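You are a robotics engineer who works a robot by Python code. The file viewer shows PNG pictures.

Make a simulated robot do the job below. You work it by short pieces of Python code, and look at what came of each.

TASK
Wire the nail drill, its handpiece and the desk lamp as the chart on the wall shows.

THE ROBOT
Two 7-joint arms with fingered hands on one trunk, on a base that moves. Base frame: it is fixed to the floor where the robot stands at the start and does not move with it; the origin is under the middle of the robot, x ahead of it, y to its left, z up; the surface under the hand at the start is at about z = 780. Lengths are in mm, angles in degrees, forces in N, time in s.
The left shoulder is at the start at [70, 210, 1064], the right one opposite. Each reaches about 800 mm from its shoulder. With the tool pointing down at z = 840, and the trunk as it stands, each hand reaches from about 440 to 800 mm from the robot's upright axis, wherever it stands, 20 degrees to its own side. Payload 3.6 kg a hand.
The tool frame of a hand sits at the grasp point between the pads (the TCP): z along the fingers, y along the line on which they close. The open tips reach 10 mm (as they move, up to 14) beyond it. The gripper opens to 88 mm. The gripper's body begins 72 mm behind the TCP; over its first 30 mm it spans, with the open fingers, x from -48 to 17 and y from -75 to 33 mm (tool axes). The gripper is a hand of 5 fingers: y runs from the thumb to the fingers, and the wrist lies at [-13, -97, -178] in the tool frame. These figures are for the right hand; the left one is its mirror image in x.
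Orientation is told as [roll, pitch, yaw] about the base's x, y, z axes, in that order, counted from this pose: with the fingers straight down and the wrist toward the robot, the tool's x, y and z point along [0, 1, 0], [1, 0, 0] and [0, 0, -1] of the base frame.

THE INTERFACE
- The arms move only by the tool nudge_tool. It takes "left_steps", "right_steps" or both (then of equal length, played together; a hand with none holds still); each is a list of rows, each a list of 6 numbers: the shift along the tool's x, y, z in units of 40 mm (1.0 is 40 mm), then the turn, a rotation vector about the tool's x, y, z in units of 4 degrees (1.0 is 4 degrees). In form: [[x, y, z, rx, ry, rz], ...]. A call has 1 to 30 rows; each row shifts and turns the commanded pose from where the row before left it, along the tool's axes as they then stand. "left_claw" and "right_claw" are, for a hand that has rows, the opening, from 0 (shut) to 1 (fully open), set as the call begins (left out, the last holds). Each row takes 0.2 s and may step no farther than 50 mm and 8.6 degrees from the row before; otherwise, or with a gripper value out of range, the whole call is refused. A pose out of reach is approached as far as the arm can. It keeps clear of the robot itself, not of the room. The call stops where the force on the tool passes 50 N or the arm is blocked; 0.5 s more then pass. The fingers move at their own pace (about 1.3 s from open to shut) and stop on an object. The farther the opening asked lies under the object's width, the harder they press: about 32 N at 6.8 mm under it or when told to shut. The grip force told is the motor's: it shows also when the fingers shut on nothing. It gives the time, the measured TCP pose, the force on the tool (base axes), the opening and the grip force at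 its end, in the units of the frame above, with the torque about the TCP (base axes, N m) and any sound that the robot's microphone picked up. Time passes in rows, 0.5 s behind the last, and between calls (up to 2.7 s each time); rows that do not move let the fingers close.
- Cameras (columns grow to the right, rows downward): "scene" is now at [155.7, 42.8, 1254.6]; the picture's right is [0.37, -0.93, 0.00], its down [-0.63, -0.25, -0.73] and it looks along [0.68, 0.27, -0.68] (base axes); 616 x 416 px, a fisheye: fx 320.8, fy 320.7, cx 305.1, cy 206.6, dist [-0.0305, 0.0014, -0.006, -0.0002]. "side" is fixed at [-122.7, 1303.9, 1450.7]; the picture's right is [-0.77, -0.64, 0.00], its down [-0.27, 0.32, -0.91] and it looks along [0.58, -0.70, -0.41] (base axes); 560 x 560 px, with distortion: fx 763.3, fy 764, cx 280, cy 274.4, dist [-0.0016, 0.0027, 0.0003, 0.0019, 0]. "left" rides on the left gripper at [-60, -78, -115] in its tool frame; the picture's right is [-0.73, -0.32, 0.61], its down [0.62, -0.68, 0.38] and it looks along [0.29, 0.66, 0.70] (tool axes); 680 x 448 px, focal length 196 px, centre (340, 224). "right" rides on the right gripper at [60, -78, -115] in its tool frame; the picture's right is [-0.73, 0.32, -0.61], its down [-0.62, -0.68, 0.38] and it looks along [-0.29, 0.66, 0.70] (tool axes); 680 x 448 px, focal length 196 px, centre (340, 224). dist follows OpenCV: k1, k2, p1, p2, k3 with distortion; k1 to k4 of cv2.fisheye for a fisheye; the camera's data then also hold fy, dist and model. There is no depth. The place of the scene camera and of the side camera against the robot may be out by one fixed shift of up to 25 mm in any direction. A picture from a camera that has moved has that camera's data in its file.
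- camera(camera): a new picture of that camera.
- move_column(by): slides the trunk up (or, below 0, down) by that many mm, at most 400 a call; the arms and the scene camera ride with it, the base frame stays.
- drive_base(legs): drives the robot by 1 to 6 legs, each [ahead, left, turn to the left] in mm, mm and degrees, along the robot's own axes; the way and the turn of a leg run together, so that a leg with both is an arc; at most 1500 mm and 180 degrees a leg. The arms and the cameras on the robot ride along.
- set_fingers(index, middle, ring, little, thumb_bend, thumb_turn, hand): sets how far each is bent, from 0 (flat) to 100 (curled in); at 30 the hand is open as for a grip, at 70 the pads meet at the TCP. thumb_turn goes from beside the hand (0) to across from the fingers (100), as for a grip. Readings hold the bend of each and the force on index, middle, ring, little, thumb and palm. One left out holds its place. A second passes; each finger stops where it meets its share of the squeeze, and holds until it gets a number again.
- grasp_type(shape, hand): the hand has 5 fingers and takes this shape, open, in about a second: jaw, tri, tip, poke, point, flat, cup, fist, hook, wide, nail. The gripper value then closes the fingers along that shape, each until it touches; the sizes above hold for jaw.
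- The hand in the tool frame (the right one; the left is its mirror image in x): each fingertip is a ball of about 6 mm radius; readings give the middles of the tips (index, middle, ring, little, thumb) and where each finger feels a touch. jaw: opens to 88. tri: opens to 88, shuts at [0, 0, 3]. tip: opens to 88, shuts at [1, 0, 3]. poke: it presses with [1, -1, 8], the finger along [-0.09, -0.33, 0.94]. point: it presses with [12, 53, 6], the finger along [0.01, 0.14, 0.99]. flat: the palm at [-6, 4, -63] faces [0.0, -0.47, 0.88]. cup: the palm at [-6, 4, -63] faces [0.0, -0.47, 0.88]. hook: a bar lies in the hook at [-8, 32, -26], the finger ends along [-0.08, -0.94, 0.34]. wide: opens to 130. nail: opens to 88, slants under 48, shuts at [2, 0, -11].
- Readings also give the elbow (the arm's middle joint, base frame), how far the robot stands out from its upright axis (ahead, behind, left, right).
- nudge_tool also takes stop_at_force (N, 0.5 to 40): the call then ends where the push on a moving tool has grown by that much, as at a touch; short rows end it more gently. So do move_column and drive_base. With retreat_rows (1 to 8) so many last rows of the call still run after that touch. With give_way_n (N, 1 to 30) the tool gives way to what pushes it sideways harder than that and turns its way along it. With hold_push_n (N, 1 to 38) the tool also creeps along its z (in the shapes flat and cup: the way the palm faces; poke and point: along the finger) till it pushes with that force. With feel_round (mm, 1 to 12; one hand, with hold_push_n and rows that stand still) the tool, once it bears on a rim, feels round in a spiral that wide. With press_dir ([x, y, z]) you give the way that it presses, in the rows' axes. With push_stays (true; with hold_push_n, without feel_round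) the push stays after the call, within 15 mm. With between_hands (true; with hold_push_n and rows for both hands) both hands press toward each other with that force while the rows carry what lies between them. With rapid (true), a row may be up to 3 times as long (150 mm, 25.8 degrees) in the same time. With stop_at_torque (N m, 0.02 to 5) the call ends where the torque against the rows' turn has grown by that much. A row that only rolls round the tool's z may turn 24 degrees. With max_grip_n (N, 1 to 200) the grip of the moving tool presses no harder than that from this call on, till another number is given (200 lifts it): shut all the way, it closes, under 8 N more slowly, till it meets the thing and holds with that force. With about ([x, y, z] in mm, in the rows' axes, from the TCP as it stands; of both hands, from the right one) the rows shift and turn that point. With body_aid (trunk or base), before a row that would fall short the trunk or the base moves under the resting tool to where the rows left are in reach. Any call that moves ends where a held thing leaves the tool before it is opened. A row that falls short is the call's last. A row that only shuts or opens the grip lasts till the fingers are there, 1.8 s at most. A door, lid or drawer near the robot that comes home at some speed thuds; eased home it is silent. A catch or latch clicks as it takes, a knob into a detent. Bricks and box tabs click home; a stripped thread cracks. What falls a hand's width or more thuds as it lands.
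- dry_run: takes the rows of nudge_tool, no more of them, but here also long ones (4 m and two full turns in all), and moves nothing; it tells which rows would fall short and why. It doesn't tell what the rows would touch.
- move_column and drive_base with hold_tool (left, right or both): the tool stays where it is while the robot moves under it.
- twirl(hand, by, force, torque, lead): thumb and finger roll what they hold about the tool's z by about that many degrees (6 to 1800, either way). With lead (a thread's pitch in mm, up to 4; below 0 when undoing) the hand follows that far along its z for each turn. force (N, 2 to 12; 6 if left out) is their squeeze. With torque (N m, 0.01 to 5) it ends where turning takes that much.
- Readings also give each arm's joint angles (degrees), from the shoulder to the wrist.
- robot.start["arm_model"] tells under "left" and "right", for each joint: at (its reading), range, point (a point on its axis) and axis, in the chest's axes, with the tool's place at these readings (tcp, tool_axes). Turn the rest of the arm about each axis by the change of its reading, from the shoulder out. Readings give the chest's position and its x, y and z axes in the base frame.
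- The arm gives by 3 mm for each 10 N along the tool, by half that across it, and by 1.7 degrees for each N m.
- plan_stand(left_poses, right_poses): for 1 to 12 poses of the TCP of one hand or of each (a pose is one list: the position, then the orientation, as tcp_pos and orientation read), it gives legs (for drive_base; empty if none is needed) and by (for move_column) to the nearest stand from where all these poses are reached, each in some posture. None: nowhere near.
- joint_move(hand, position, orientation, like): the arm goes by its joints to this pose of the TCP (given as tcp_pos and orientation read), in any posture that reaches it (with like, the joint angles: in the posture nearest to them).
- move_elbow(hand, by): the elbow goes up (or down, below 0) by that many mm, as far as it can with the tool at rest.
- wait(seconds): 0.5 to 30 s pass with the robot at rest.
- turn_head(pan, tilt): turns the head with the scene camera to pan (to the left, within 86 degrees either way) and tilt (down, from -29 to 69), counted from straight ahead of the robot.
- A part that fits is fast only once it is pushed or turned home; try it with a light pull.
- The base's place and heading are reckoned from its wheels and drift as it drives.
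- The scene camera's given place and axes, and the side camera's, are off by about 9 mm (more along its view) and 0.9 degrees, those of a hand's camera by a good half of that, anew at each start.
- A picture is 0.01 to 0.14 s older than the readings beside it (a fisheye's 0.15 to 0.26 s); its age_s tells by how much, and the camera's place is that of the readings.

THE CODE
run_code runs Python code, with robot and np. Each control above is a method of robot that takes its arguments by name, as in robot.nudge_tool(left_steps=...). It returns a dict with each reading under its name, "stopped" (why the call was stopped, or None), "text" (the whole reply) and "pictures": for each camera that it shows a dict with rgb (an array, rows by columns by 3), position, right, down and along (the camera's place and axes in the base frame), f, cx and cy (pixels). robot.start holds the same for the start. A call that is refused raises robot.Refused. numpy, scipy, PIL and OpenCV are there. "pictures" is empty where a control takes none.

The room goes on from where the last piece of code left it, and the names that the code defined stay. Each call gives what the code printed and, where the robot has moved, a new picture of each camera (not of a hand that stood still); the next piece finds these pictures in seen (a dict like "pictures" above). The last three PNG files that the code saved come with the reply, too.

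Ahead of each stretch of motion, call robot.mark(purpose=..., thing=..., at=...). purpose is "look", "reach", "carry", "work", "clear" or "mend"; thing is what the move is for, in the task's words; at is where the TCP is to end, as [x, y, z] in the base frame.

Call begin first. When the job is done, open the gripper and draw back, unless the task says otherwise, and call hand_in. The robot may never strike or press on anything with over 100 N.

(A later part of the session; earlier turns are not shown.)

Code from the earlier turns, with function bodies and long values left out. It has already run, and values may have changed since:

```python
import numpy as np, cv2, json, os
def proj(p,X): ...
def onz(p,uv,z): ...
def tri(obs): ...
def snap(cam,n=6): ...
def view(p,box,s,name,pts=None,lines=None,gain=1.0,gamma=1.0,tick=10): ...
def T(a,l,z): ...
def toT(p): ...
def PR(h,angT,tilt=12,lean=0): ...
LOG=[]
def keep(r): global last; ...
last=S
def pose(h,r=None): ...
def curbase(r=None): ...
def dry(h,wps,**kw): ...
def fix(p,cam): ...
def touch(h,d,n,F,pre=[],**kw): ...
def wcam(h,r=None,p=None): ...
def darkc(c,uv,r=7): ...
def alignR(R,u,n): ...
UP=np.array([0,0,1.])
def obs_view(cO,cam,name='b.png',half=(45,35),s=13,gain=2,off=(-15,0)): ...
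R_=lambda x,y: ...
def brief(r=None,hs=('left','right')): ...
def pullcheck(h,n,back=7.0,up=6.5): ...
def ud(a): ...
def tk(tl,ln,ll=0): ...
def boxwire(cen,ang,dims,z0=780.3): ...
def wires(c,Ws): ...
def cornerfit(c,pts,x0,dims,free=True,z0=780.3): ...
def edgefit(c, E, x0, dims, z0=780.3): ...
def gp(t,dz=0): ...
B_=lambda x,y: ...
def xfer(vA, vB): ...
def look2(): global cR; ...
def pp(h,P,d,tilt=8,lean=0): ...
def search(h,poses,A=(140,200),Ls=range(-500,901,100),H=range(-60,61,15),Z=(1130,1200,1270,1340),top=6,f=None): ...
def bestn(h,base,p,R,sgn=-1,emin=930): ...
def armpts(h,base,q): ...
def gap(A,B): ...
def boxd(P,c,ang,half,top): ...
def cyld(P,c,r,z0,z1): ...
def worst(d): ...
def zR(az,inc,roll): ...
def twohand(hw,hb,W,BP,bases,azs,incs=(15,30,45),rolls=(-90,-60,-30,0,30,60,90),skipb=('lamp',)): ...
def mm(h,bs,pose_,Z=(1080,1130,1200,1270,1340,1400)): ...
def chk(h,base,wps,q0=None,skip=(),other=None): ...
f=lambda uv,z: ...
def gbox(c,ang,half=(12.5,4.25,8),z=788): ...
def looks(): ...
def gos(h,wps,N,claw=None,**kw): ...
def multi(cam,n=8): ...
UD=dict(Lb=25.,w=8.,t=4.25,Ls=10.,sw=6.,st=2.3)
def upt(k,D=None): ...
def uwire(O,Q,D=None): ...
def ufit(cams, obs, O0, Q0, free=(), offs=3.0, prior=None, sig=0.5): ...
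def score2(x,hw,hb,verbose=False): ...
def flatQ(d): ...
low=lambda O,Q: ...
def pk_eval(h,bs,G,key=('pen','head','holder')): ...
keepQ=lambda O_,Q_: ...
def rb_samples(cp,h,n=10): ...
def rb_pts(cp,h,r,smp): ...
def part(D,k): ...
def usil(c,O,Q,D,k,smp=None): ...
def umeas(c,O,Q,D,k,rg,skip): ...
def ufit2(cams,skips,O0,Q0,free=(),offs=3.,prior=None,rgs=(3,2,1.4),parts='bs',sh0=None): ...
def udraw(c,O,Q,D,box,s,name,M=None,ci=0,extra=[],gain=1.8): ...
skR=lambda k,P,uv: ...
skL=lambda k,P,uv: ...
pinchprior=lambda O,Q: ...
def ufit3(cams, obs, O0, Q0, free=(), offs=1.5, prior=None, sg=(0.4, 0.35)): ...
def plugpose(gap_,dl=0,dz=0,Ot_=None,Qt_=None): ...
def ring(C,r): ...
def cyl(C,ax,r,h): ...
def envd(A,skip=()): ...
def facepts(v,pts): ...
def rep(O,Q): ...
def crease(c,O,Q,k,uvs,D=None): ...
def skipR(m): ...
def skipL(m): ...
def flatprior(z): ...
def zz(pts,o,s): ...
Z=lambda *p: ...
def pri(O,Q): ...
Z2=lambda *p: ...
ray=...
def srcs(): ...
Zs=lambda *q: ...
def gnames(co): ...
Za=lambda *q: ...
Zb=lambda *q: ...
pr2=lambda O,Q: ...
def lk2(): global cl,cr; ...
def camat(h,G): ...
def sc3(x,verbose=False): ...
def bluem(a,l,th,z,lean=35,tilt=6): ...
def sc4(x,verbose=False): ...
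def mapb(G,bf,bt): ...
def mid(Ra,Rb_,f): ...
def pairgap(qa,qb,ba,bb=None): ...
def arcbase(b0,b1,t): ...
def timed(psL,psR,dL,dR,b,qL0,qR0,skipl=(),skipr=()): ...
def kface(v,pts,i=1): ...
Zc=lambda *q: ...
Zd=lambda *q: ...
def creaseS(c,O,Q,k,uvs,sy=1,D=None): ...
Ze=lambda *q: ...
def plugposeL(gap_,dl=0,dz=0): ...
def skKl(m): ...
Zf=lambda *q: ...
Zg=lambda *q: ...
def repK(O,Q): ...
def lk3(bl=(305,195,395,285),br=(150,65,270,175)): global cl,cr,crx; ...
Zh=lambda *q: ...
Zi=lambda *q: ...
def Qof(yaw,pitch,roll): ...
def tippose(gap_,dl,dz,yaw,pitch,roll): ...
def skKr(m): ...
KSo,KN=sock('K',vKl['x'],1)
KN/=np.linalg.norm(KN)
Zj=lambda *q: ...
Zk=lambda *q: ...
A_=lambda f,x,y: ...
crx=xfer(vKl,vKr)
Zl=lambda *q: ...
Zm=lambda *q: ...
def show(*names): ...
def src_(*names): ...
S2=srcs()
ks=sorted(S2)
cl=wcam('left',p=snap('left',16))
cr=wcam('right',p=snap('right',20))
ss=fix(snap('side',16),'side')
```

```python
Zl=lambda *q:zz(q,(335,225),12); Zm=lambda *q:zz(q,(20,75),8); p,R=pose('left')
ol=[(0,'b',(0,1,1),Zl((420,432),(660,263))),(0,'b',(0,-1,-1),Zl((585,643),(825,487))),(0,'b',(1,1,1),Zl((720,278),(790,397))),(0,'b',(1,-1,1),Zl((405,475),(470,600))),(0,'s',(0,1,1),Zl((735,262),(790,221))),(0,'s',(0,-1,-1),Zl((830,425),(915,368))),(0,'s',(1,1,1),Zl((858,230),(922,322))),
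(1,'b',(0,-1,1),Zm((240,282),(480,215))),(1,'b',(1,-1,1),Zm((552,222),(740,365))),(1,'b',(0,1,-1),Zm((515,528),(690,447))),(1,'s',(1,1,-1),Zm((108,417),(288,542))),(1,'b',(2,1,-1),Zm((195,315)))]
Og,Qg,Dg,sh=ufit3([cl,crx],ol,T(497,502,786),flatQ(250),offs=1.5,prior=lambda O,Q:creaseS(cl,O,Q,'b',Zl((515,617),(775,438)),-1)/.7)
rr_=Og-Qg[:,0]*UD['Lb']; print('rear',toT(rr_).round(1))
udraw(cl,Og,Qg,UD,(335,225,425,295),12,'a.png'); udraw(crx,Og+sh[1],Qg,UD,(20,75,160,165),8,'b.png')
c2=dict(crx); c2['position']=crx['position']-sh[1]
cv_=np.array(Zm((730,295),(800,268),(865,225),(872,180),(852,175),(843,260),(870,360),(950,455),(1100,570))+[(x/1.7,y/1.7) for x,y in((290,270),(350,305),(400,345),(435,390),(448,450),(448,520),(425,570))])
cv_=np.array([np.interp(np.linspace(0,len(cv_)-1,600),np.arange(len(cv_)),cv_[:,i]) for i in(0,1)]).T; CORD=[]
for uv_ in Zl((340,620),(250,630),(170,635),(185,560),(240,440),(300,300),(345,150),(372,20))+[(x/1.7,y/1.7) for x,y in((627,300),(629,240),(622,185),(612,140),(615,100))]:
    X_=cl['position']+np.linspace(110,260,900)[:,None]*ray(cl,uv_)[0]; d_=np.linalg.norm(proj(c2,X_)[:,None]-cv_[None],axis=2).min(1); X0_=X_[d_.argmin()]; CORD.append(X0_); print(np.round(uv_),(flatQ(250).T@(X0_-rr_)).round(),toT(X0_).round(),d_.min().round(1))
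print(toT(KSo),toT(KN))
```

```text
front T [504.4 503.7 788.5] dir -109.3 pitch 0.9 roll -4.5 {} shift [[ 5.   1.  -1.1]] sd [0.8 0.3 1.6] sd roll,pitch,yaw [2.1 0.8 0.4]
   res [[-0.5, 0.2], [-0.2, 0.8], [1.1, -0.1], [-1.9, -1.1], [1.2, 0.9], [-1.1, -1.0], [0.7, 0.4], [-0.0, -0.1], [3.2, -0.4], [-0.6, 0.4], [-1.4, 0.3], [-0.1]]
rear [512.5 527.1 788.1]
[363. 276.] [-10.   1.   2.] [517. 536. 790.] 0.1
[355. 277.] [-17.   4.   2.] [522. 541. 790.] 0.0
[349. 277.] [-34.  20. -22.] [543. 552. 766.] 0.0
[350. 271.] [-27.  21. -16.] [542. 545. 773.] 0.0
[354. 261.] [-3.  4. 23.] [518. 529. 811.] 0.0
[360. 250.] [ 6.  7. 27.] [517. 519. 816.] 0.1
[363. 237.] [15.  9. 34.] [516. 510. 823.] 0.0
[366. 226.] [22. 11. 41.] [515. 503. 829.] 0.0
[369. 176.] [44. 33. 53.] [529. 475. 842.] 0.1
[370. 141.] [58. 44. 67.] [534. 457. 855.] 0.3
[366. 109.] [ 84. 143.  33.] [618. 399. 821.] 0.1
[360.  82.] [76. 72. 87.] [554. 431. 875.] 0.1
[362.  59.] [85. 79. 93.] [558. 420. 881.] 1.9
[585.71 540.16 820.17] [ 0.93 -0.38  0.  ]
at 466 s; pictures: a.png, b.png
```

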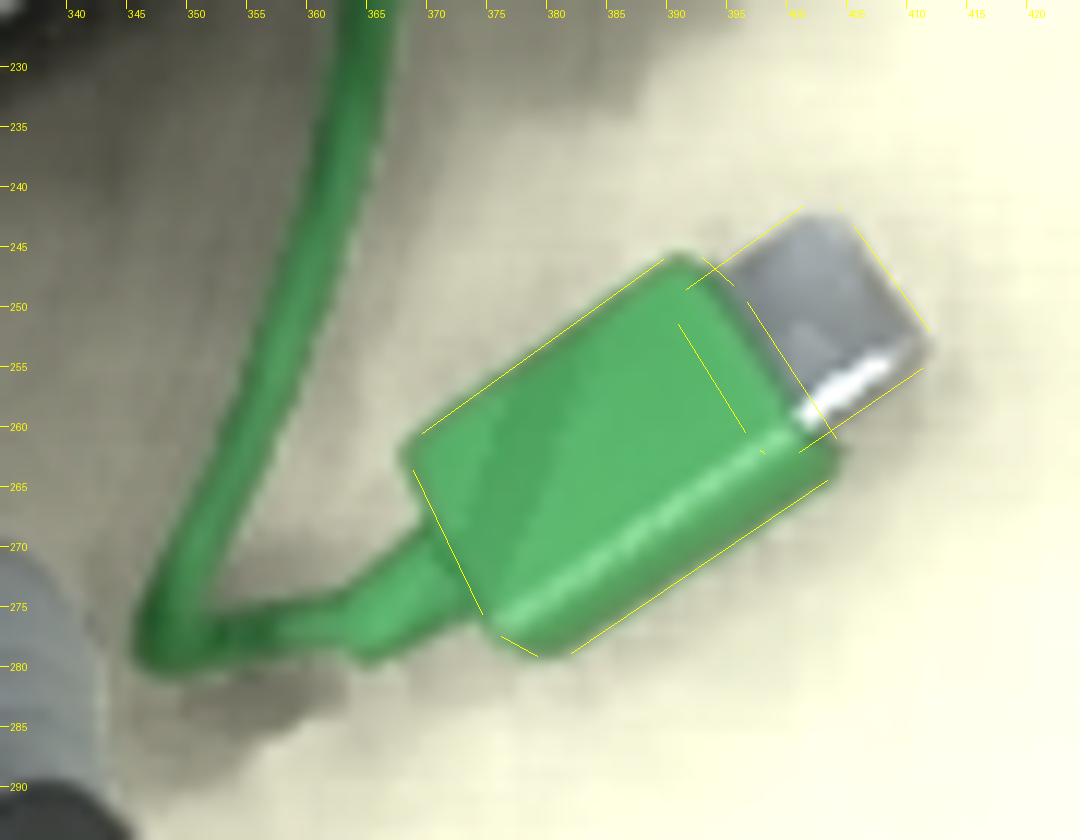

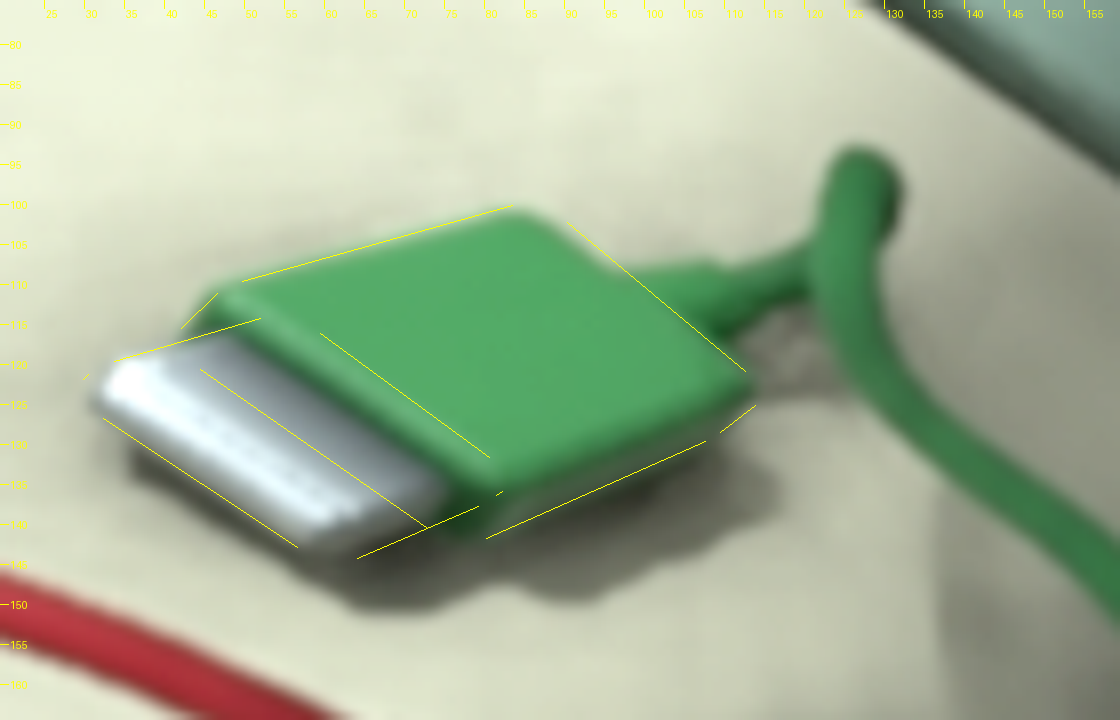

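```python
print(len(LOG))
for i,r in enumerate(LOG):
    t=r.get('time',0)
    if t>330:
        o=[]
        for h in('left','right'):
            if h+'_tcp_pos' in r:
                o.append('%s %s %s op%.1f g%.1f F%s'%(h[0],r.get(h+'_shape','')[:4],toT(r[h+'_tcp_pos']).round().astype(int).tolist(),r[h+'_opening'],r[h+'_gripper_force'],np.round(r[h+'_contact_force']).astype(int).tolist()))
        hd=[l for l in r['text'].split('\n') if 'heard' in l]
        print(i,t,' | '.join(o),hd or '')
```

```text
191
135 333.1 l poke [756, 705, 1124] op0.0 g0.1 F[1, 0, 0] | r nail [811, 159, 888] op82.6 g0.0 F[0, 0, 0] 
136 335.5 l poke [757, 705, 1000] op0.0 g0.1 F[0, 0, 0] | r nail [812, 158, 889] op82.6 g0.0 F[0, -1, 0] 
137 338.1 l poke [757, 705, 999] op0.0 g0.0 F[-1, 0, 0] | r nail [819, 135, 801] op27.6 g0.0 F[0, 0, 0] 
138 340.7 l poke [756, 705, 999] op0.0 g0.1 F[0, 0, 0] | r nail [818, 133, 776] op27.6 g0.1 F[0, 0, 1] 
139 342.5 l poke [756, 705, 999] op0.0 g0.0 F[0, 0, 0] | r nail [818, 133, 776] op12.9 g5.9 F[0, 0, 0] 
140 345.7 l poke [756, 705, 999] op0.0 g0.0 F[0, -1, 0] | r nail [734, 263, 852] op12.7 g6.5 F[0, -1, -1] 
141 349.9 l poke [741, 610, 999] op0.0 g0.1 F[1, 0, 0] | r nail [731, 260, 850] op12.7 g6.2 F[1, 0, 0] 
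142 353.9 l poke [854, 433, 878] op0.0 g0.1 F[0, -1, 1] | r nail [716, 386, 811] op12.6 g6.5 F[0, 0, -1] 
143 355.1 l poke [854, 434, 878] op0.0 g0.1 F[0, 0, 0] | r nail [716, 386, 811] op12.6 g6.2 F[0, 0, 1] 
144 357.7 l poke [853, 432, 856] op0.0 g0.0 F[0, 0, 1] | r nail [716, 386, 811] op12.5 g5.8 F[1, 0, 0] 
145 359.5 l poke [851, 433, 855] op0.0 g0.0 F[-2, 2, 16] | r nail [715, 388, 812] op12.5 g5.8 F[0, 0, 0] 
146 361.8 l poke [852, 432, 855] op0.0 g0.0 F[1, 0, 16] | r nail [728, 389, 809] op12.5 g5.9 F[-1, 0, -1] 
147 364.3 l poke [851, 433, 853] op0.0 g0.0 F[0, 2, 16] | r nail [736, 389, 809] op12.5 g5.5 F[-1, -1, 0] 
148 365.5 l poke [851, 433, 852] op0.0 g0.1 F[-2, 2, 15] | r nail [735, 388, 810] op10.4 g12.2 F[-1, -4, -1] 
149 368.1 l poke [850, 433, 853] op0.0 g0.0 F[-4, 5, 16] | r nail [744, 389, 809] op6.5 g11.9 F[-6, -7, -2] 
150 371.3 l poke [850, 434, 853] op0.0 g0.1 F[-5, 4, 16] | r nail [738, 389, 809] op6.8 g1.5 F[0, 0, -1] 
151 374.7 l poke [850, 433, 853] op0.0 g0.0 F[-4, 3, 16] | r nail [646, 446, 863] op7.2 g4.9 F[0, 0, -1] 
152 376.5 l poke [850, 433, 852] op0.0 g0.0 F[-5, 3, 16] | r nail [646, 447, 860] op7.3 g4.6 F[0, 0, 0] 
153 378.1 l poke [850, 433, 852] op0.0 g0.1 F[-4, 4, 16] | r nail [646, 447, 861] op21.4 g0.0 F[0, 0, 0] 
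154 379.4 l poke [850, 433, 852] op0.0 g0.1 F[-2, 2, 16] | r nail [633, 430, 861] op21.2 g0.0 F[0, 0, 0] 
155 381.0 l poke [850, 433, 852] op0.0 g0.0 F[-4, 3, 15] | r nail [633, 430, 860] op21.4 g0.0 F[0, 0, 1] 
156 383.2 l poke [850, 433, 852] op0.0 g0.0 F[-3, 2, 16] | r nail [633, 430, 860] op1.6 g4.8 F[0, -2, 3] 
157 385.0 l poke [850, 433, 852] op0.0 g0.1 F[-3, 2, 16] | r nail [647, 428, 872] op1.3 g4.6 F[0, 1, 0] 
158 388.6 l poke [850, 433, 853] op0.0 g0.0 F[-3, 2, 17] | r nail [712, 383, 822] op1.0 g5.3 F[0, 0, -1] 
159 389.7 l poke [850, 433, 852] op0.0 g0.1 F[-2, 2, 16] | r nail [715, 383, 813] op1.0 g5.0 F[-1, -1, 0] 
160 391.8 l poke [850, 433, 853] op0.0 g0.1 F[-2, 2, 16] | r nail [721, 384, 814] op0.9 g4.8 F[-1, -1, 0] 
161 394.1 l poke [850, 433, 852] op0.0 g0.0 F[-3, 2, 16] | r nail [724, 383, 814] op1.0 g5.0 F[-4, -2, 2] 
162 396.5 l poke [850, 433, 852] op0.0 g0.0 F[-1, 2, 15] | r nail [730, 385, 813] op1.2 g4.9 F[-6, -2, 0] ['heard: snap']
163 398.2 l poke [852, 434, 854] op0.0 g0.0 F[-2, 2, 17] | r nail [725, 385, 815] op0.0 g2.6 F[1, 0, 0] 
164 405.7 l poke [586, 593, 934] op0.0 g0.1 F[0, -1, 0] | r nail [623, 370, 924] op21.7 g0.0 F[-1, 0, 0] 
165 409.1 l poke [586, 592, 933] op0.0 g0.0 F[0, 1, -1] | r nail [625, 369, 1118] op21.7 g0.0 F[0, -1, 0] 
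166 413.2 l poke [582, 311, 932] op0.0 g0.0 F[0, -1, -1] | r nail [769, 183, 1118] op21.7 g0.0 F[-1, 0, 0] 
167 414.5 l poke [582, 312, 932] op0.0 g0.0 F[0, 0, 0] | r nail [768, 183, 1118] op21.7 g0.0 F[0, 0, 1] 
168 415.4 l nail [582, 312, 932] op78.9 g0.1 F[0, 1, 0] | r nail [768, 183, 1118] op21.7 g0.0 F[0, 0, 0] 
169 418.2 l nail [562, 299, 803] op23.2 g0.1 F[0, 0, 0] | r nail [769, 183, 1118] op21.7 g0.2 F[0, 0, 0] 
170 419.5 l nail [558, 301, 780] op23.2 g0.0 F[0, 0, 0] | r nail [769, 183, 1118] op21.7 g0.2 F[0, 0, 1] 
171 421.3 l nail [559, 301, 777] op22.6 g0.0 F[0, 0, 2] | r nail [768, 183, 1118] op21.7 g0.0 F[0, 0, 0] 
172 421.9 l nail [560, 301, 775] op22.5 g0.1 F[-1, 0, 1] | r nail [768, 183, 1118] op21.7 g0.1 F[-1, -1, -1] 
173 424.8 l nail [560, 299, 774] op0.0 g5.2 F[1, 0, 3] | r nail [768, 183, 1118] op21.7 g0.0 F[1, 0, -1] 
174 426.8 l nail [560, 301, 778] op19.6 g0.1 F[0, 0, 0] | r nail [768, 183, 1118] op21.7 g0.1 F[1, -1, 0] 
175 427.7 l nail [560, 295, 778] op19.2 g0.1 F[0, -1, 0] | r nail [768, 183, 1118] op21.7 g0.1 F[-1, 0, 0] 
176 429.4 l nail [561, 294, 778] op0.5 g4.7 F[0, 0, 0] | r nail [769, 183, 1118] op21.7 g0.0 F[0, 0, -1] 
177 431.3 l nail [559, 294, 810] op0.5 g5.5 F[-1, -1, 0] | r nail [768, 183, 1118] op21.7 g0.1 F[1, 0, 0] 
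178 432.9 l nail [559, 294, 810] op0.5 g5.1 F[0, 1, 0] | r poke [768, 183, 1118] op0.0 g0.0 F[1, 0, 0] 
179 439.3 l nail [527, 551, 886] op0.4 g4.4 F[0, -1, -1] | r poke [679, 255, 985] op0.0 g0.1 F[0, -1, 0] 
180 443.1 l nail [530, 565, 805] op0.1 g2.8 F[0, 0, 0] | r poke [643, 411, 879] op0.0 g0.2 F[0, 0, 0] 
181 444.4 l nail [544, 557, 805] op0.1 g3.4 F[0, 0, 0] | r poke [643, 411, 879] op0.0 g0.0 F[0, 0, 0] 
182 446.2 l nail [544, 557, 805] op0.1 g3.2 F[0, -1, 0] | r poke [642, 413, 875] op0.0 g0.0 F[0, -1, 1] 
183 447.7 l nail [544, 557, 805] op0.1 g3.4 F[0, 0, -1] | r poke [642, 415, 873] op0.0 g0.1 F[3, -1, 18] 
184 450.4 l nail [549, 559, 788] op0.1 g3.3 F[0, 0, 0] | r poke [644, 413, 875] op0.0 g0.1 F[3, 4, 15] 
185 452.1 l nail [530, 540, 786] op0.1 g2.6 F[0, 0, -1] | r poke [644, 414, 873] op0.0 g0.2 F[2, 2, 18] 
186 455.3 l nail [526, 540, 846] op31.6 g0.0 F[0, 1, 0] | r poke [642, 415, 872] op0.0 g0.0 F[0, 4, 19] 
187 460.3 l nail [524, 536, 810] op27.5 g0.1 F[0, 0, 0] | r poke [642, 414, 873] op0.0 g0.0 F[-2, 0, 16] 
188 462.2 l nail [528, 534, 780] op27.5 g0.0 F[0, 1, 1] | r poke [641, 414, 873] op0.0 g0.0 F[-1, -1, 18] 
189 464.4 l nail [529, 535, 774] op27.2 g0.1 F[0, 0, 2] | r poke [642, 415, 873] op0.0 g0.1 F[0, 2, 18] 
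190 466.5 l nail [528, 537, 818] op28.0 g0.0 F[0, 0, 0] | r poke [640, 416, 874] op0.0 g0.0 F[-2, 6, 17]
at 466 s; pictures: none, as the robot has not moved
```

```python
Og,Qg,Dg,sh=ufit3([cl,crx],ol,T(497,502,786),flatQ(250),offs=3,prior=lambda O,Q:np.r_[creaseS(cl,O,Q,'b',Zl((515,617),(775,438)),-1)/.7,((O-Q[:,0]*12)[2]-786.4)/.5])
rr_=Og-Qg[:,0]*UD['Lb']; print('rear',toT(rr_).round(1))
Rg=PR('left',250.5,0,0); Gxy=(rr_+ud(250.5)*4)*[1,1,0]
H_=Gxy+UP*853+ud(160)*5
bN=curbase(); AR=armpts('right',bN,np.array(last['right_joint angles'])); p,R=pose('left')
chk('left',bN,[(p,R),(H_,Rg),(Gxy+UP*792,Rg)],q0=np.array(last['left_joint angles']),other=AR)
robot.mark(purpose='mend',thing='green USB plug, grip it anew with three fingers',at=(Gxy+UP*792).round().tolist())
r=gos('left',[(p+(H_-p)*[.35,.35,.6],mid(R,Rg,.5)),(H_,Rg)],6)
r=keep(robot.grasp_type(shape='tri',hand='left')); brief(r); print(r['left_fingertips'],r['left_bend'])
```

```text
front T [505.2 503.7 786.8] dir -109.3 pitch 0.7 roll -3.2 {} shift [[ 3.8  1.6 -0.6]] sd [0.3 0.2 0.6] sd roll,pitch,yaw [2.1 0.9 0.4]
   res [[-0.6, -0.1], [0.3, 1.1], [1.0, -0.3], [-2.7, -2.0], [1.0, 0.7], [-1.1, -1.0], [1.0, 0.6], [0.0, -0.0], [2.0, -0.7], [-0.8, 0.2], [-1.8, 0.5], [-0.3]]
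rear [513.4 527.  786.5]
margin -99 end q [  3  45 -31  84  63 -34 -32] {'pack': (7, 0.0), 'desk': (14, 1.0)}
t 468.1 stopped: None base [123.4, 181.3, 39.3] chest [126.0, 187.0, 1328.7]
left T [508.2 524.2 853.8] ori [-0.1, 0.2, 2.4] F [0.7, -0.3, 0.8] M [0.02, -0.01, 0.01] open 28.0 grip 0.0 
    q [72.3, 62.1, -127.4, 97.8, 4.5, -8.5, 72.6] ff [0.1, 0.0, 0.0, 0.1, 0.0, 0.0]
t 469.0 stopped: None base [123.4, 181.3, 39.3] chest [126.0, 187.1, 1328.7]
left T [507.6 523.8 854.2] ori [0.0, 0.1, 2.2] F [-0.8, 1.2, -0.2] M [0.03, 0.01, 0.02] open 80.4 grip 0.1 
    q [72.4, 62.2, -127.5, 98.0, 4.5, -8.5, 72.6] ff [0.0, 0.0, 0.1, 0.1, 0.1, 0.0]
right T [640.5 416.1 873.5] ori [-17.8, -18.6, 82.9] F [-1.1, 5.6, 17.9] M [0.09, 0.01, -0.02] open 0.0 grip 0.0 
    q [56.2, -1.1, -108.5, 67.0, -7.9, -46.3, 78.2] ff [17.5, 0.0, 0.1, 0.0, 0.0, 0.0]
[[-6.6, 46.5, 3.3], [7.7, 47.3, 3.7], [20.9, -6.2, -45.7], [31.5, -6.4, -52.3], [-0.4, -47.9, 1.6]] [32.0, 33.0, 95.0, 96.0, 35.0, 97.0]
at 469 s; pictures: scene, left, side
```

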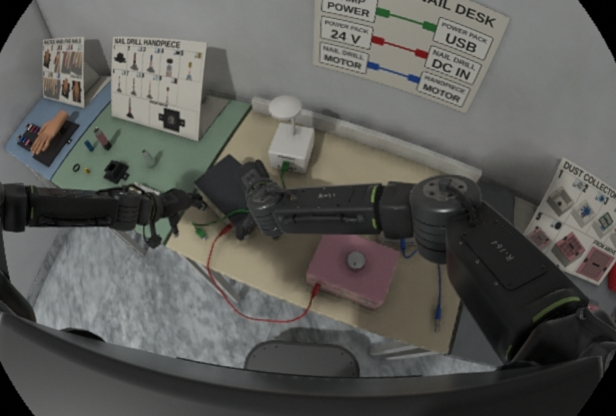

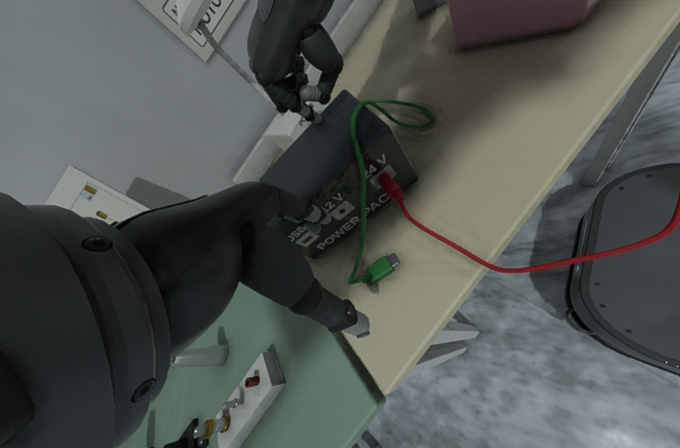

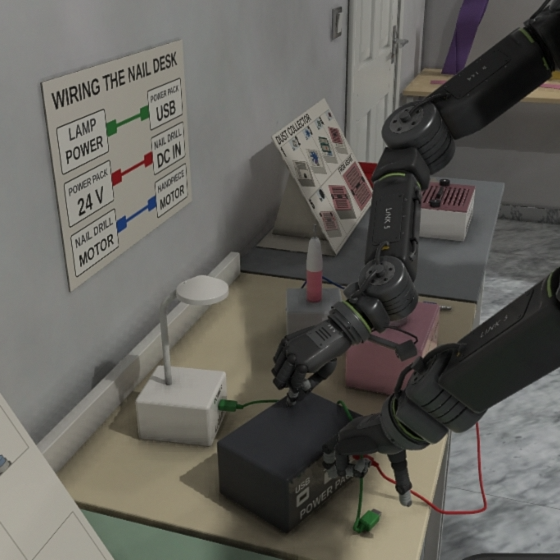

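```python
print([j['range'] for j in robot.start['arm_model']['left']['joints']] if 'joints' in robot.start['arm_model']['left'] else robot.start['arm_model']['left'].keys())
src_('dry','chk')
p,R=pose('left')
Gxy=(rr_+ud(250.5)*3.5)*[1,1,0]
try: dry('left',[(Gxy+UP*792,Rg)])
except Exception as e: print(e)
```

```text
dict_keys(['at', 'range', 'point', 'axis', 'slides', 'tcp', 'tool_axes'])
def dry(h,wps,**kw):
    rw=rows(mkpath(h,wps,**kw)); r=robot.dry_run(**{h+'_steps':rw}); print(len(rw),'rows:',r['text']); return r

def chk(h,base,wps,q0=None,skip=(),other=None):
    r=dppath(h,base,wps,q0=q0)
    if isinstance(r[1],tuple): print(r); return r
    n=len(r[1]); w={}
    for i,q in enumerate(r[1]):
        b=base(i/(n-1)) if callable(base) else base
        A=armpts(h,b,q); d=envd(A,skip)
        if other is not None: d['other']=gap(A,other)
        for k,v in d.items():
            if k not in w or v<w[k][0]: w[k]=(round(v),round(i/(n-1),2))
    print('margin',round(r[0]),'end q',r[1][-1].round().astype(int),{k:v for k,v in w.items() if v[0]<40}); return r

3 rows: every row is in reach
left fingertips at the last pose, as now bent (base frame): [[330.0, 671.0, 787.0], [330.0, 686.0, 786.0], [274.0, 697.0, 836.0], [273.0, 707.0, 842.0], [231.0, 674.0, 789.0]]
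at 469 s; pictures: scene, side
```

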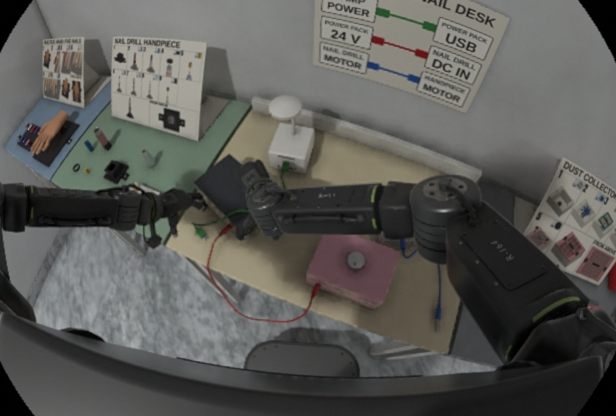

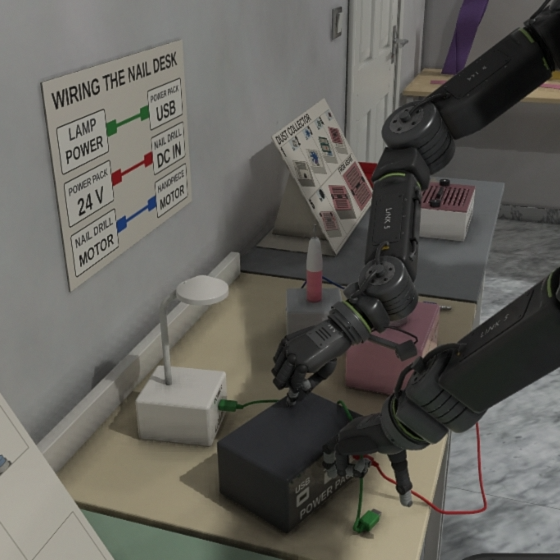

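```python
r=gos('left',[(Gxy+UP*824+ud(340.5)*2.5,Rg)],6,claw=0.38); print(r['left_fingertips'],r['left_bend'])
cl=wcam('left',p=snap('left',16)); cr=wcam('right',p=snap('right',20)); crx['rgb']=cr['rgb']; p,R=pose('left')
tp=[p+R@np.array(t) for t in r['left_fingertips']]
view(cl,(300,195,420,315),8,'a.png',gain=1.9,gamma=.9,tick=5,pts=proj(cl,tp),lines=[proj(cl,L) for L in uwire(Og,Qg)]); 
c2=dict(crx); c2['position']=crx['position']-sh[1]
view(cr,(20,20,220,180),5.4,'b.png',gain=2.0,gamma=.9,tick=10,pts=proj(c2,tp),lines=[proj(c2,L) for L in uwire(Og,Qg)])
```

```text
t 470.8 stopped: None base [123.4, 181.3, 39.3] chest [126.1, 187.1, 1328.7]
left T [515.8 522.4 821.6] ori [0.1, -0.2, 2.3] F [-0.5, 0.1, 0.7] M [-0.02, 0.0, 0.01] open 33.8 grip 0.0 
    q [62.3, 59.0, -118.7, 91.0, 1.2, -6.9, 73.3] ff [0.0, 0.0, 0.0, 0.0, 0.1, 0.0]
[[-7.4, 22.9, 4.2], [7.0, 24.0, 2.8], [20.9, -6.2, -45.7], [30.9, -7.8, -51.4], [0.1, -22.6, 1.9]] [54.0, 54.0, 95.0, 96.0, 55.0, 100.0]
at 471 s; pictures: scene, left, side, a.png, b.png
```

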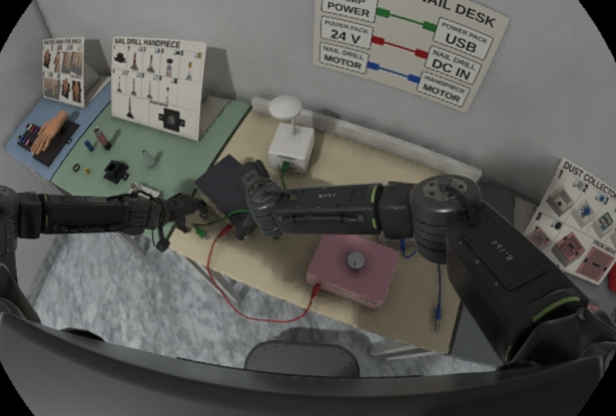

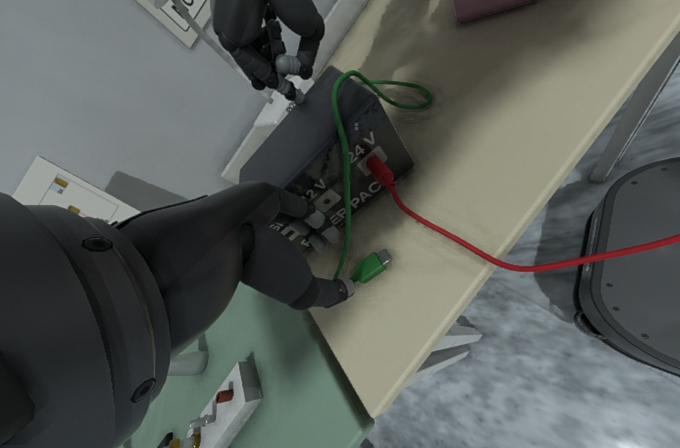

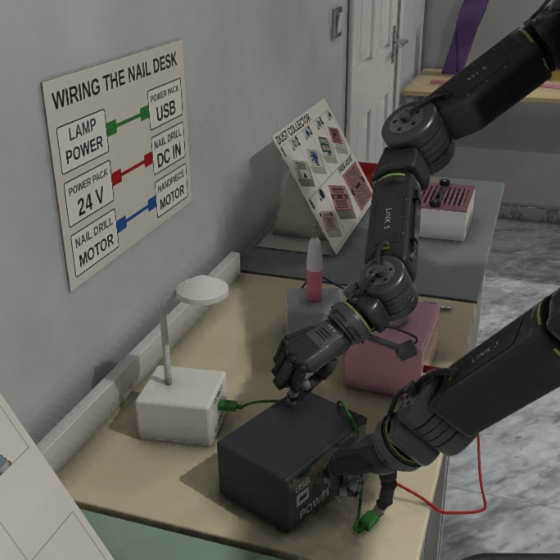

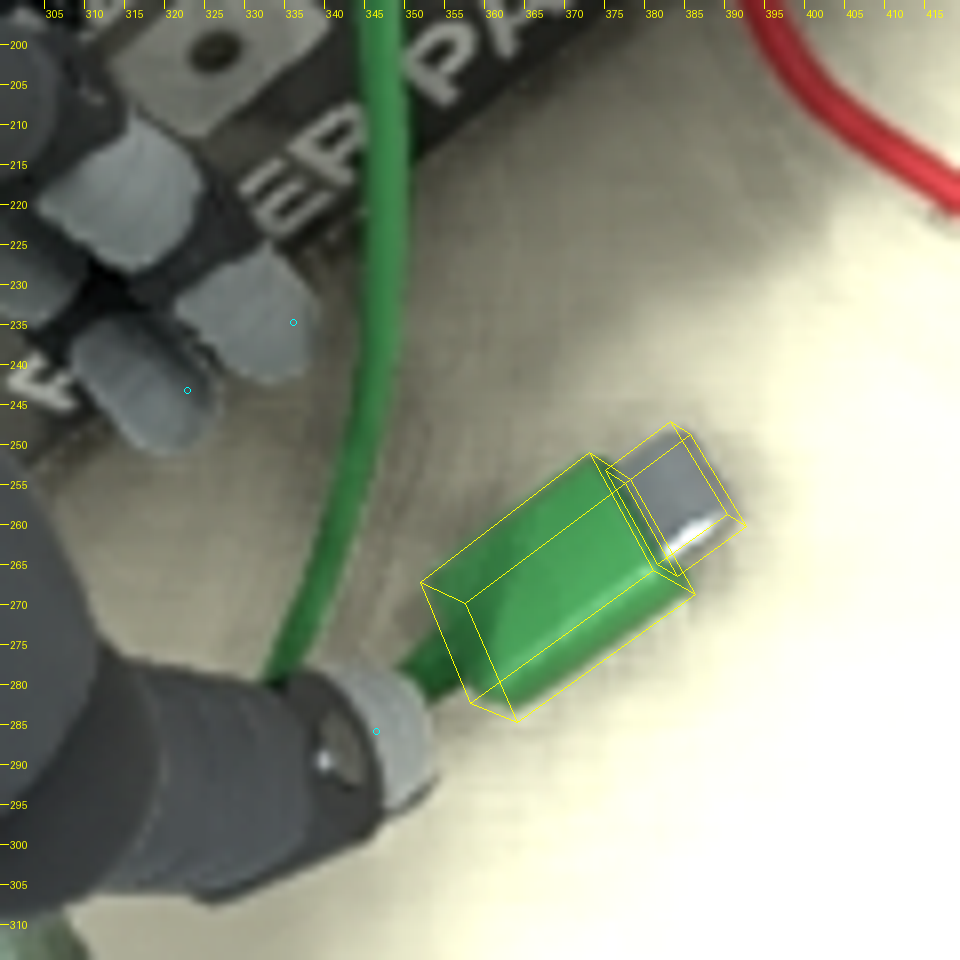

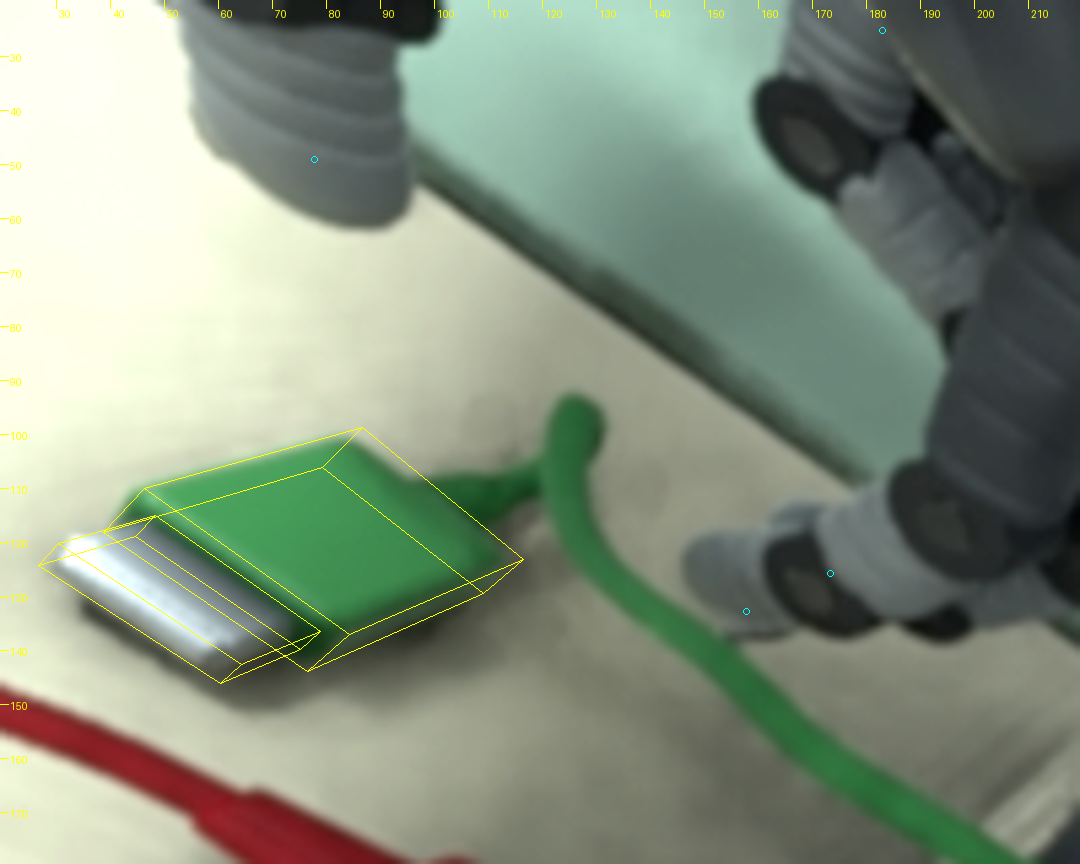

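```python
Zl=lambda *q:zz(q,(300,195),8); Zm=lambda *q:zz(q,(20,20),5.4)
view(cr,(130,95,200,150),14,'b.png',gain=2.2,gamma=.9,tick=5); view(cl,(300,215,365,305),10,'a.png',gain=2.0,gamma=.9,tick=5)
for nm,ul,ur in(('index',Zl((268,332))[0],Zm((735,580))[0]),('thumb',Zl((378,728))[0],Zm((335,160))[0])):
    X_,e_=tri([(cl,ul),(c2,ur)]); print(nm,'tool',(R.T@(X_-p)).round(1),'plug frame',(flatQ(250.7).T@(X_-rr_)).round(1),e_)
for nm,ul,t in(('index',(268,332),0),('middle',(165,403),1),('thumb',(378,728),4)):
    d=R.T@ray(cl,Zl(ul)[0])[0]; o=R.T@(cl['position']-p); t0=np.array(r['left_fingertips'][t]); X_=o+d*((t0-o)@d); print(nm,'nearest on ray',X_.round(1),'reading',t0,' at z=4:',(o+d*(4-o[2])/d[2]).round(1))
```

```text
index tool [-6.5 20.5  1.2] plug frame [10.1 24.3 34. ] [[1.1, 0.1], [1.8, -0.3]]
thumb tool [  0.2 -22.2   1.2] plug frame [  3.3 -18.4  33.8] [[-1.1, -0.1], [-2.1, -0.1]]
index nearest on ray [-4.8 23.   2.8] reading [-7.4 22.9  4.2]  at z=4: [-4.2 24.   4. ]
middle nearest on ray [ 9.5 23.6  1.6] reading [ 7.  24.   2.8]  at z=4: [11.  25.8  4. ]
thumb nearest on ray [ -0.2 -22.4   1.9] reading [  0.1 -22.6   1.9]  at z=4: [  1.  -21.3   4. ]
at 471 s; pictures: b.png, a.png
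```

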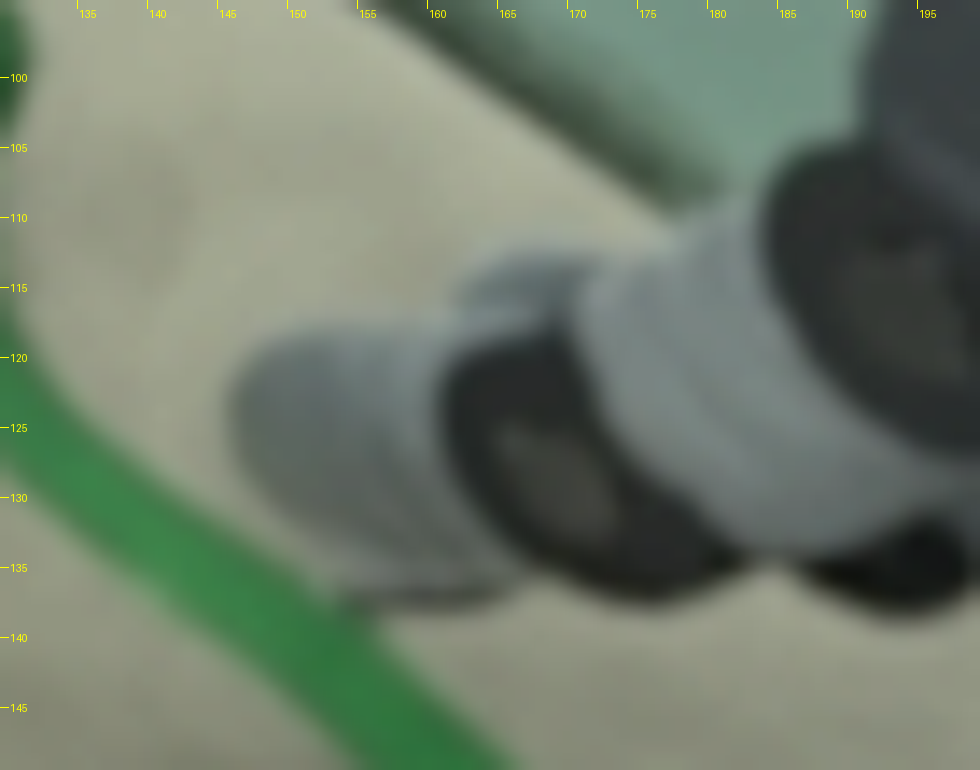

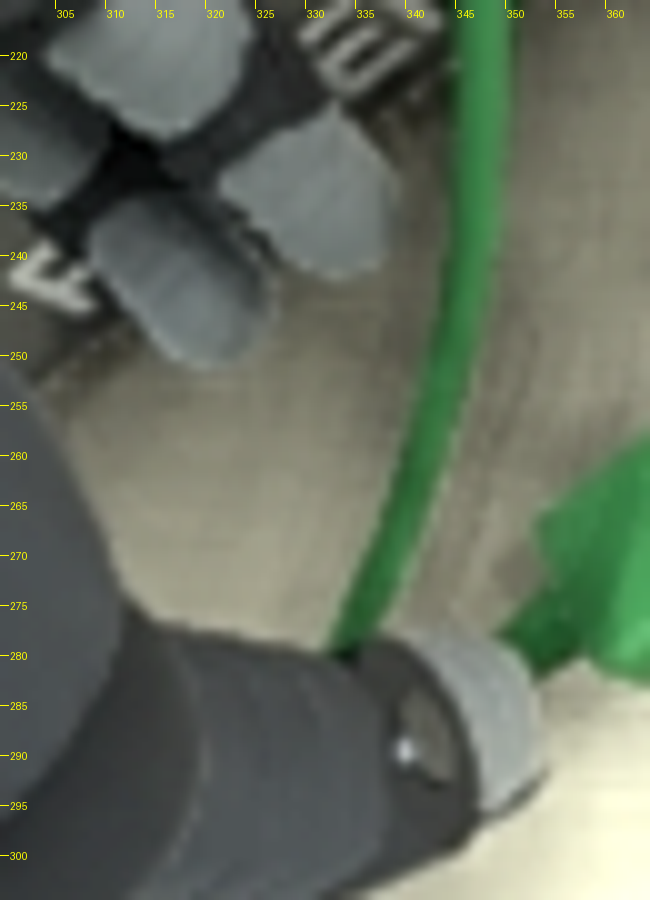

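```python
p,R=pose('left'); Gx=p+ud(250.7)*0.6-ud(340.7)*2.8; Gx[2]=0
r=gos('left',[(Gx+ud(340.7)*1.5+UP*808,Rg),(Gx+UP*796,Rg)],6)
r=touch('left',np.r_[(Gx-pose('left')[0])[:2],-9],9,1.6); print(r.get('left_touch'),r['left_fingertips'])
cl=wcam('left',p=snap('left',16)); cr=wcam('right',p=snap('right',20)); crx['rgb']=cr['rgb']; c2['rgb']=cr['rgb']; p,R=pose('left')
tp=[p+R@np.array(t) for t in r['left_fingertips']]
view(cl,(295,205,395,305),9.5,'a.png',gain=1.9,gamma=.9,tick=5,pts=proj(cl,tp),lines=[proj(cl,L) for L in uwire(Og,Qg)]); 
view(cr,(20,50,200,190),6,'b.png',gain=2.0,gamma=.9,tick=10,pts=proj(c2,tp),lines=[proj(c2,L) for L in uwire(Og,Qg)])
```

```text
t 472.3 stopped: None base [123.4, 181.3, 39.3] chest [126.1, 187.0, 1328.7]
left T [512.9 523.7 796.5] ori [0.1, -0.2, 2.3] F [0.2, 0.4, 0.5] M [0.03, 0.01, -0.01] open 33.4 grip 0.0 
    q [54.4, 57.1, -111.9, 85.7, -1.5, -5.2, 73.0] ff [0.0, 0.0, 0.0, 0.1, 0.0, 0.1]
t 474.5 stopped: stopped in row 9 (left hand): the force on the tool changed by as much as was asked; the commanded pose now lies on the row's line, as far along as the tool got base [123.4, 181.3, 39.3] chest [126.2, 187.0, 1328.6]
left T [511.7 522.2 790.6] ori [-0.3, 0.1, 2.3] F [-1.0, 0.7, 0.7] M [0.01, -0.03, 0.02] open 33.4 grip 0.1 
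    q [53.6, 56.2, -111.5, 84.2, -1.3, -4.4, 73.0] ff [0.1, 0.0, 0.1, 0.0, 0.0, 0.1]
None [[-7.4, 22.9, 4.2], [7.1, 23.0, 3.0], [20.9, -6.2, -45.7], [30.9, -7.8, -51.4], [0.1, -22.6, 1.9]]
at 475 s; pictures: scene, left, side, a.png, b.png
```

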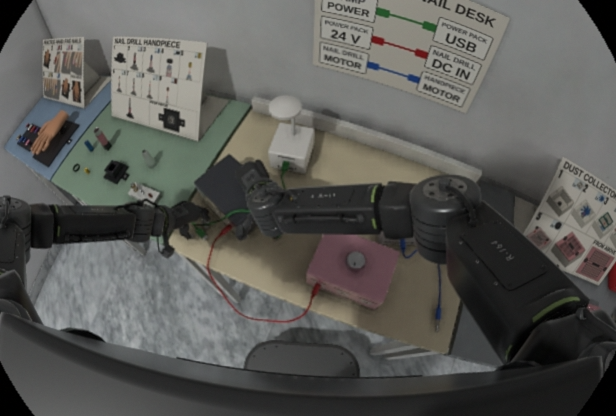

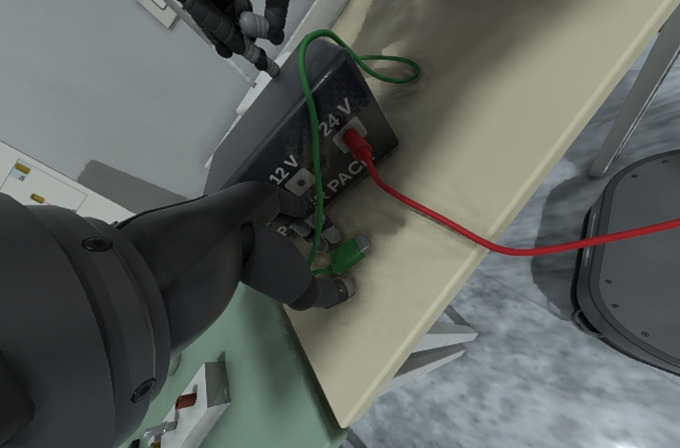

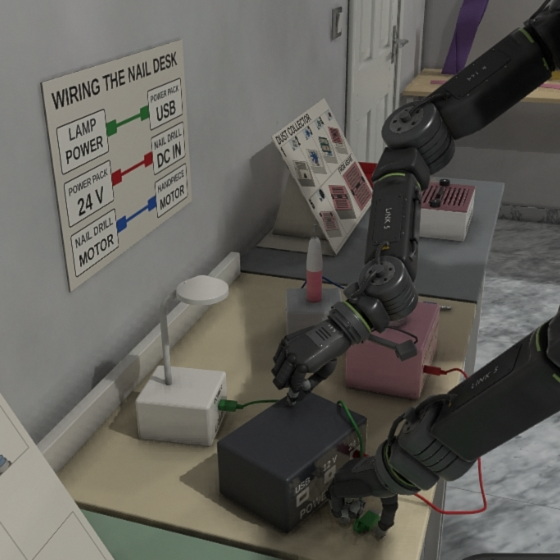

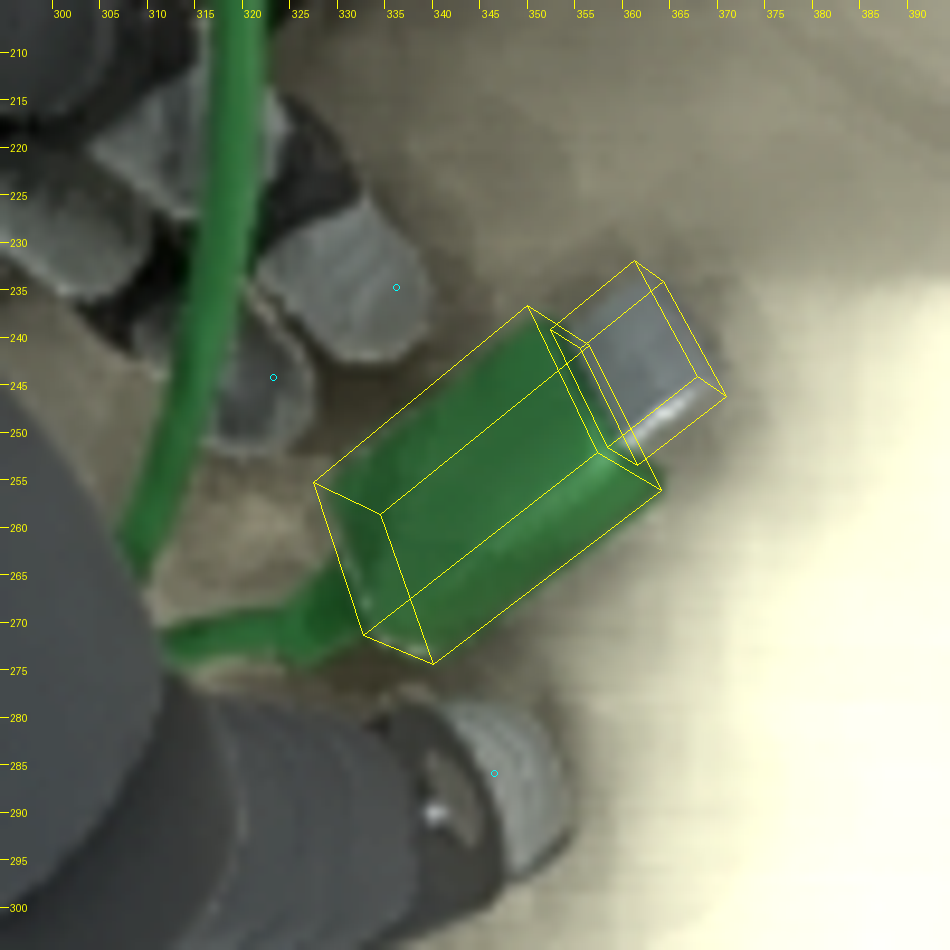

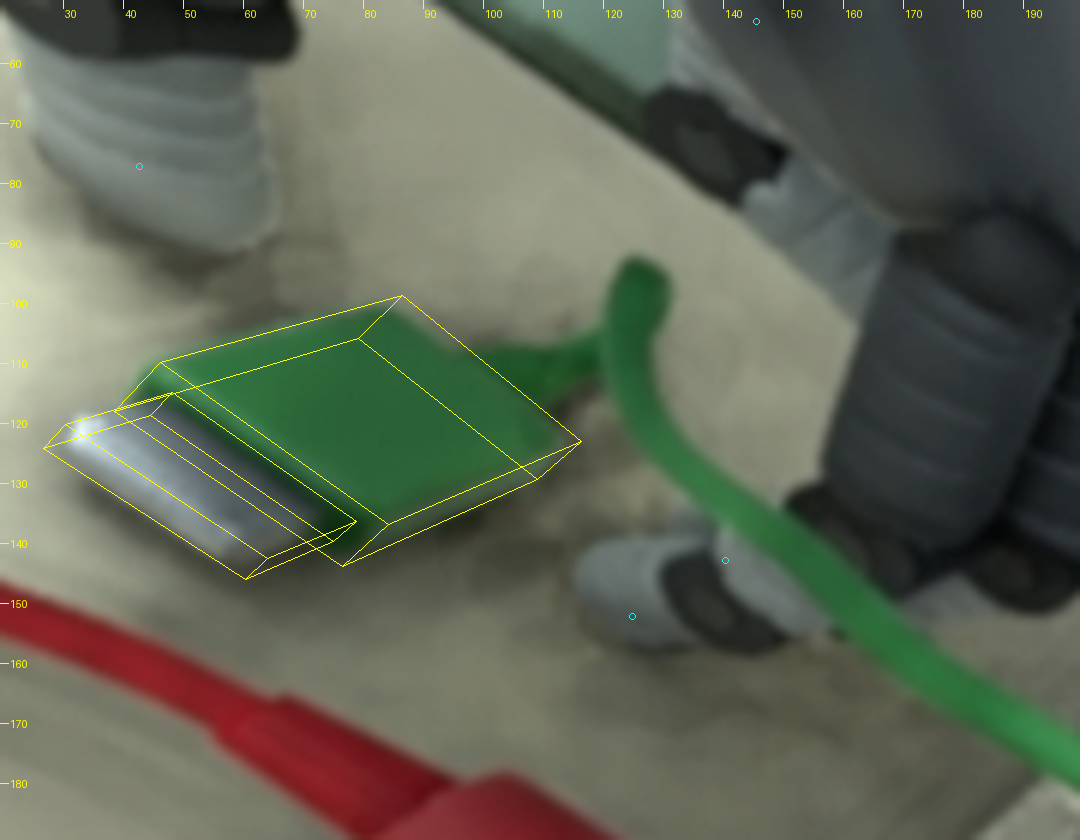

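```python
Zl=lambda *q:zz(q,(295,205),9.5); Zm=lambda *q:zz(q,(20,50),6)
ol=[(0,'b',(0,1,1),Zl((345,470),(510,328))),(0,'b',(0,-1,-1),Zl((460,645),(645,500))),(0,'b',(1,1,1),Zl((560,345),(603,430))),(0,'b',(1,-1,1),Zl((330,520),(362,600))),(0,'s',(0,1,1),Zl((580,312),(625,275))),(0,'s',(0,-1,-1),Zl((665,452),(715,412))),(0,'s',(1,1,1),Zl((680,292),(718,370)))]
Og,Qg,Dg,_=ufit3([cl],ol,Og,Qg,prior=lambda O,Q:np.r_[creaseS(cl,O,Q,'b',Zl((430,605),(590,470)),-1)/.7,((O-Q[:,0]*12)[2]-786.2)/.5]); rr_=Og-Qg[:,0]*UD['Lb']
for nm,ul,z in(('index',(368,300),787.3),('middle',(252,395),787.5),('thumb',(492,772),788.5)):
    X_=onz(cl,Zl(ul),z)[0]; print(nm,(flatQ(250.7).T@(X_-rr_)).round(1),(R.T@(X_-p)).round(1))
udraw(cl,Og,Qg,UD,(295,205,395,305),9.5,'a.png')
```

```text
front T [505.1 503.2 786.2] dir -107.3 pitch -1.9 roll 2.8 {} shift [] sd [0.6 0.4 0.9] sd roll,pitch,yaw [2.8 2.2 1.4]
   res [[0.6, -0.6], [-0.2, -0.4], [-0.0, -1.5], [-0.2, -0.9], [-0.4, -0.4], [1.1, 0.9], [3.7, 0.9]]
index [ 9.5 24.   0.3] [-4.7 23.1  3.3]
middle [-5.2 24.   0.5] [ 9.9 23.1  3. ]
thumb [  4.2 -21.4   1.5] [  0.4 -22.2   2.1]
at 475 s; pictures: a.png
```

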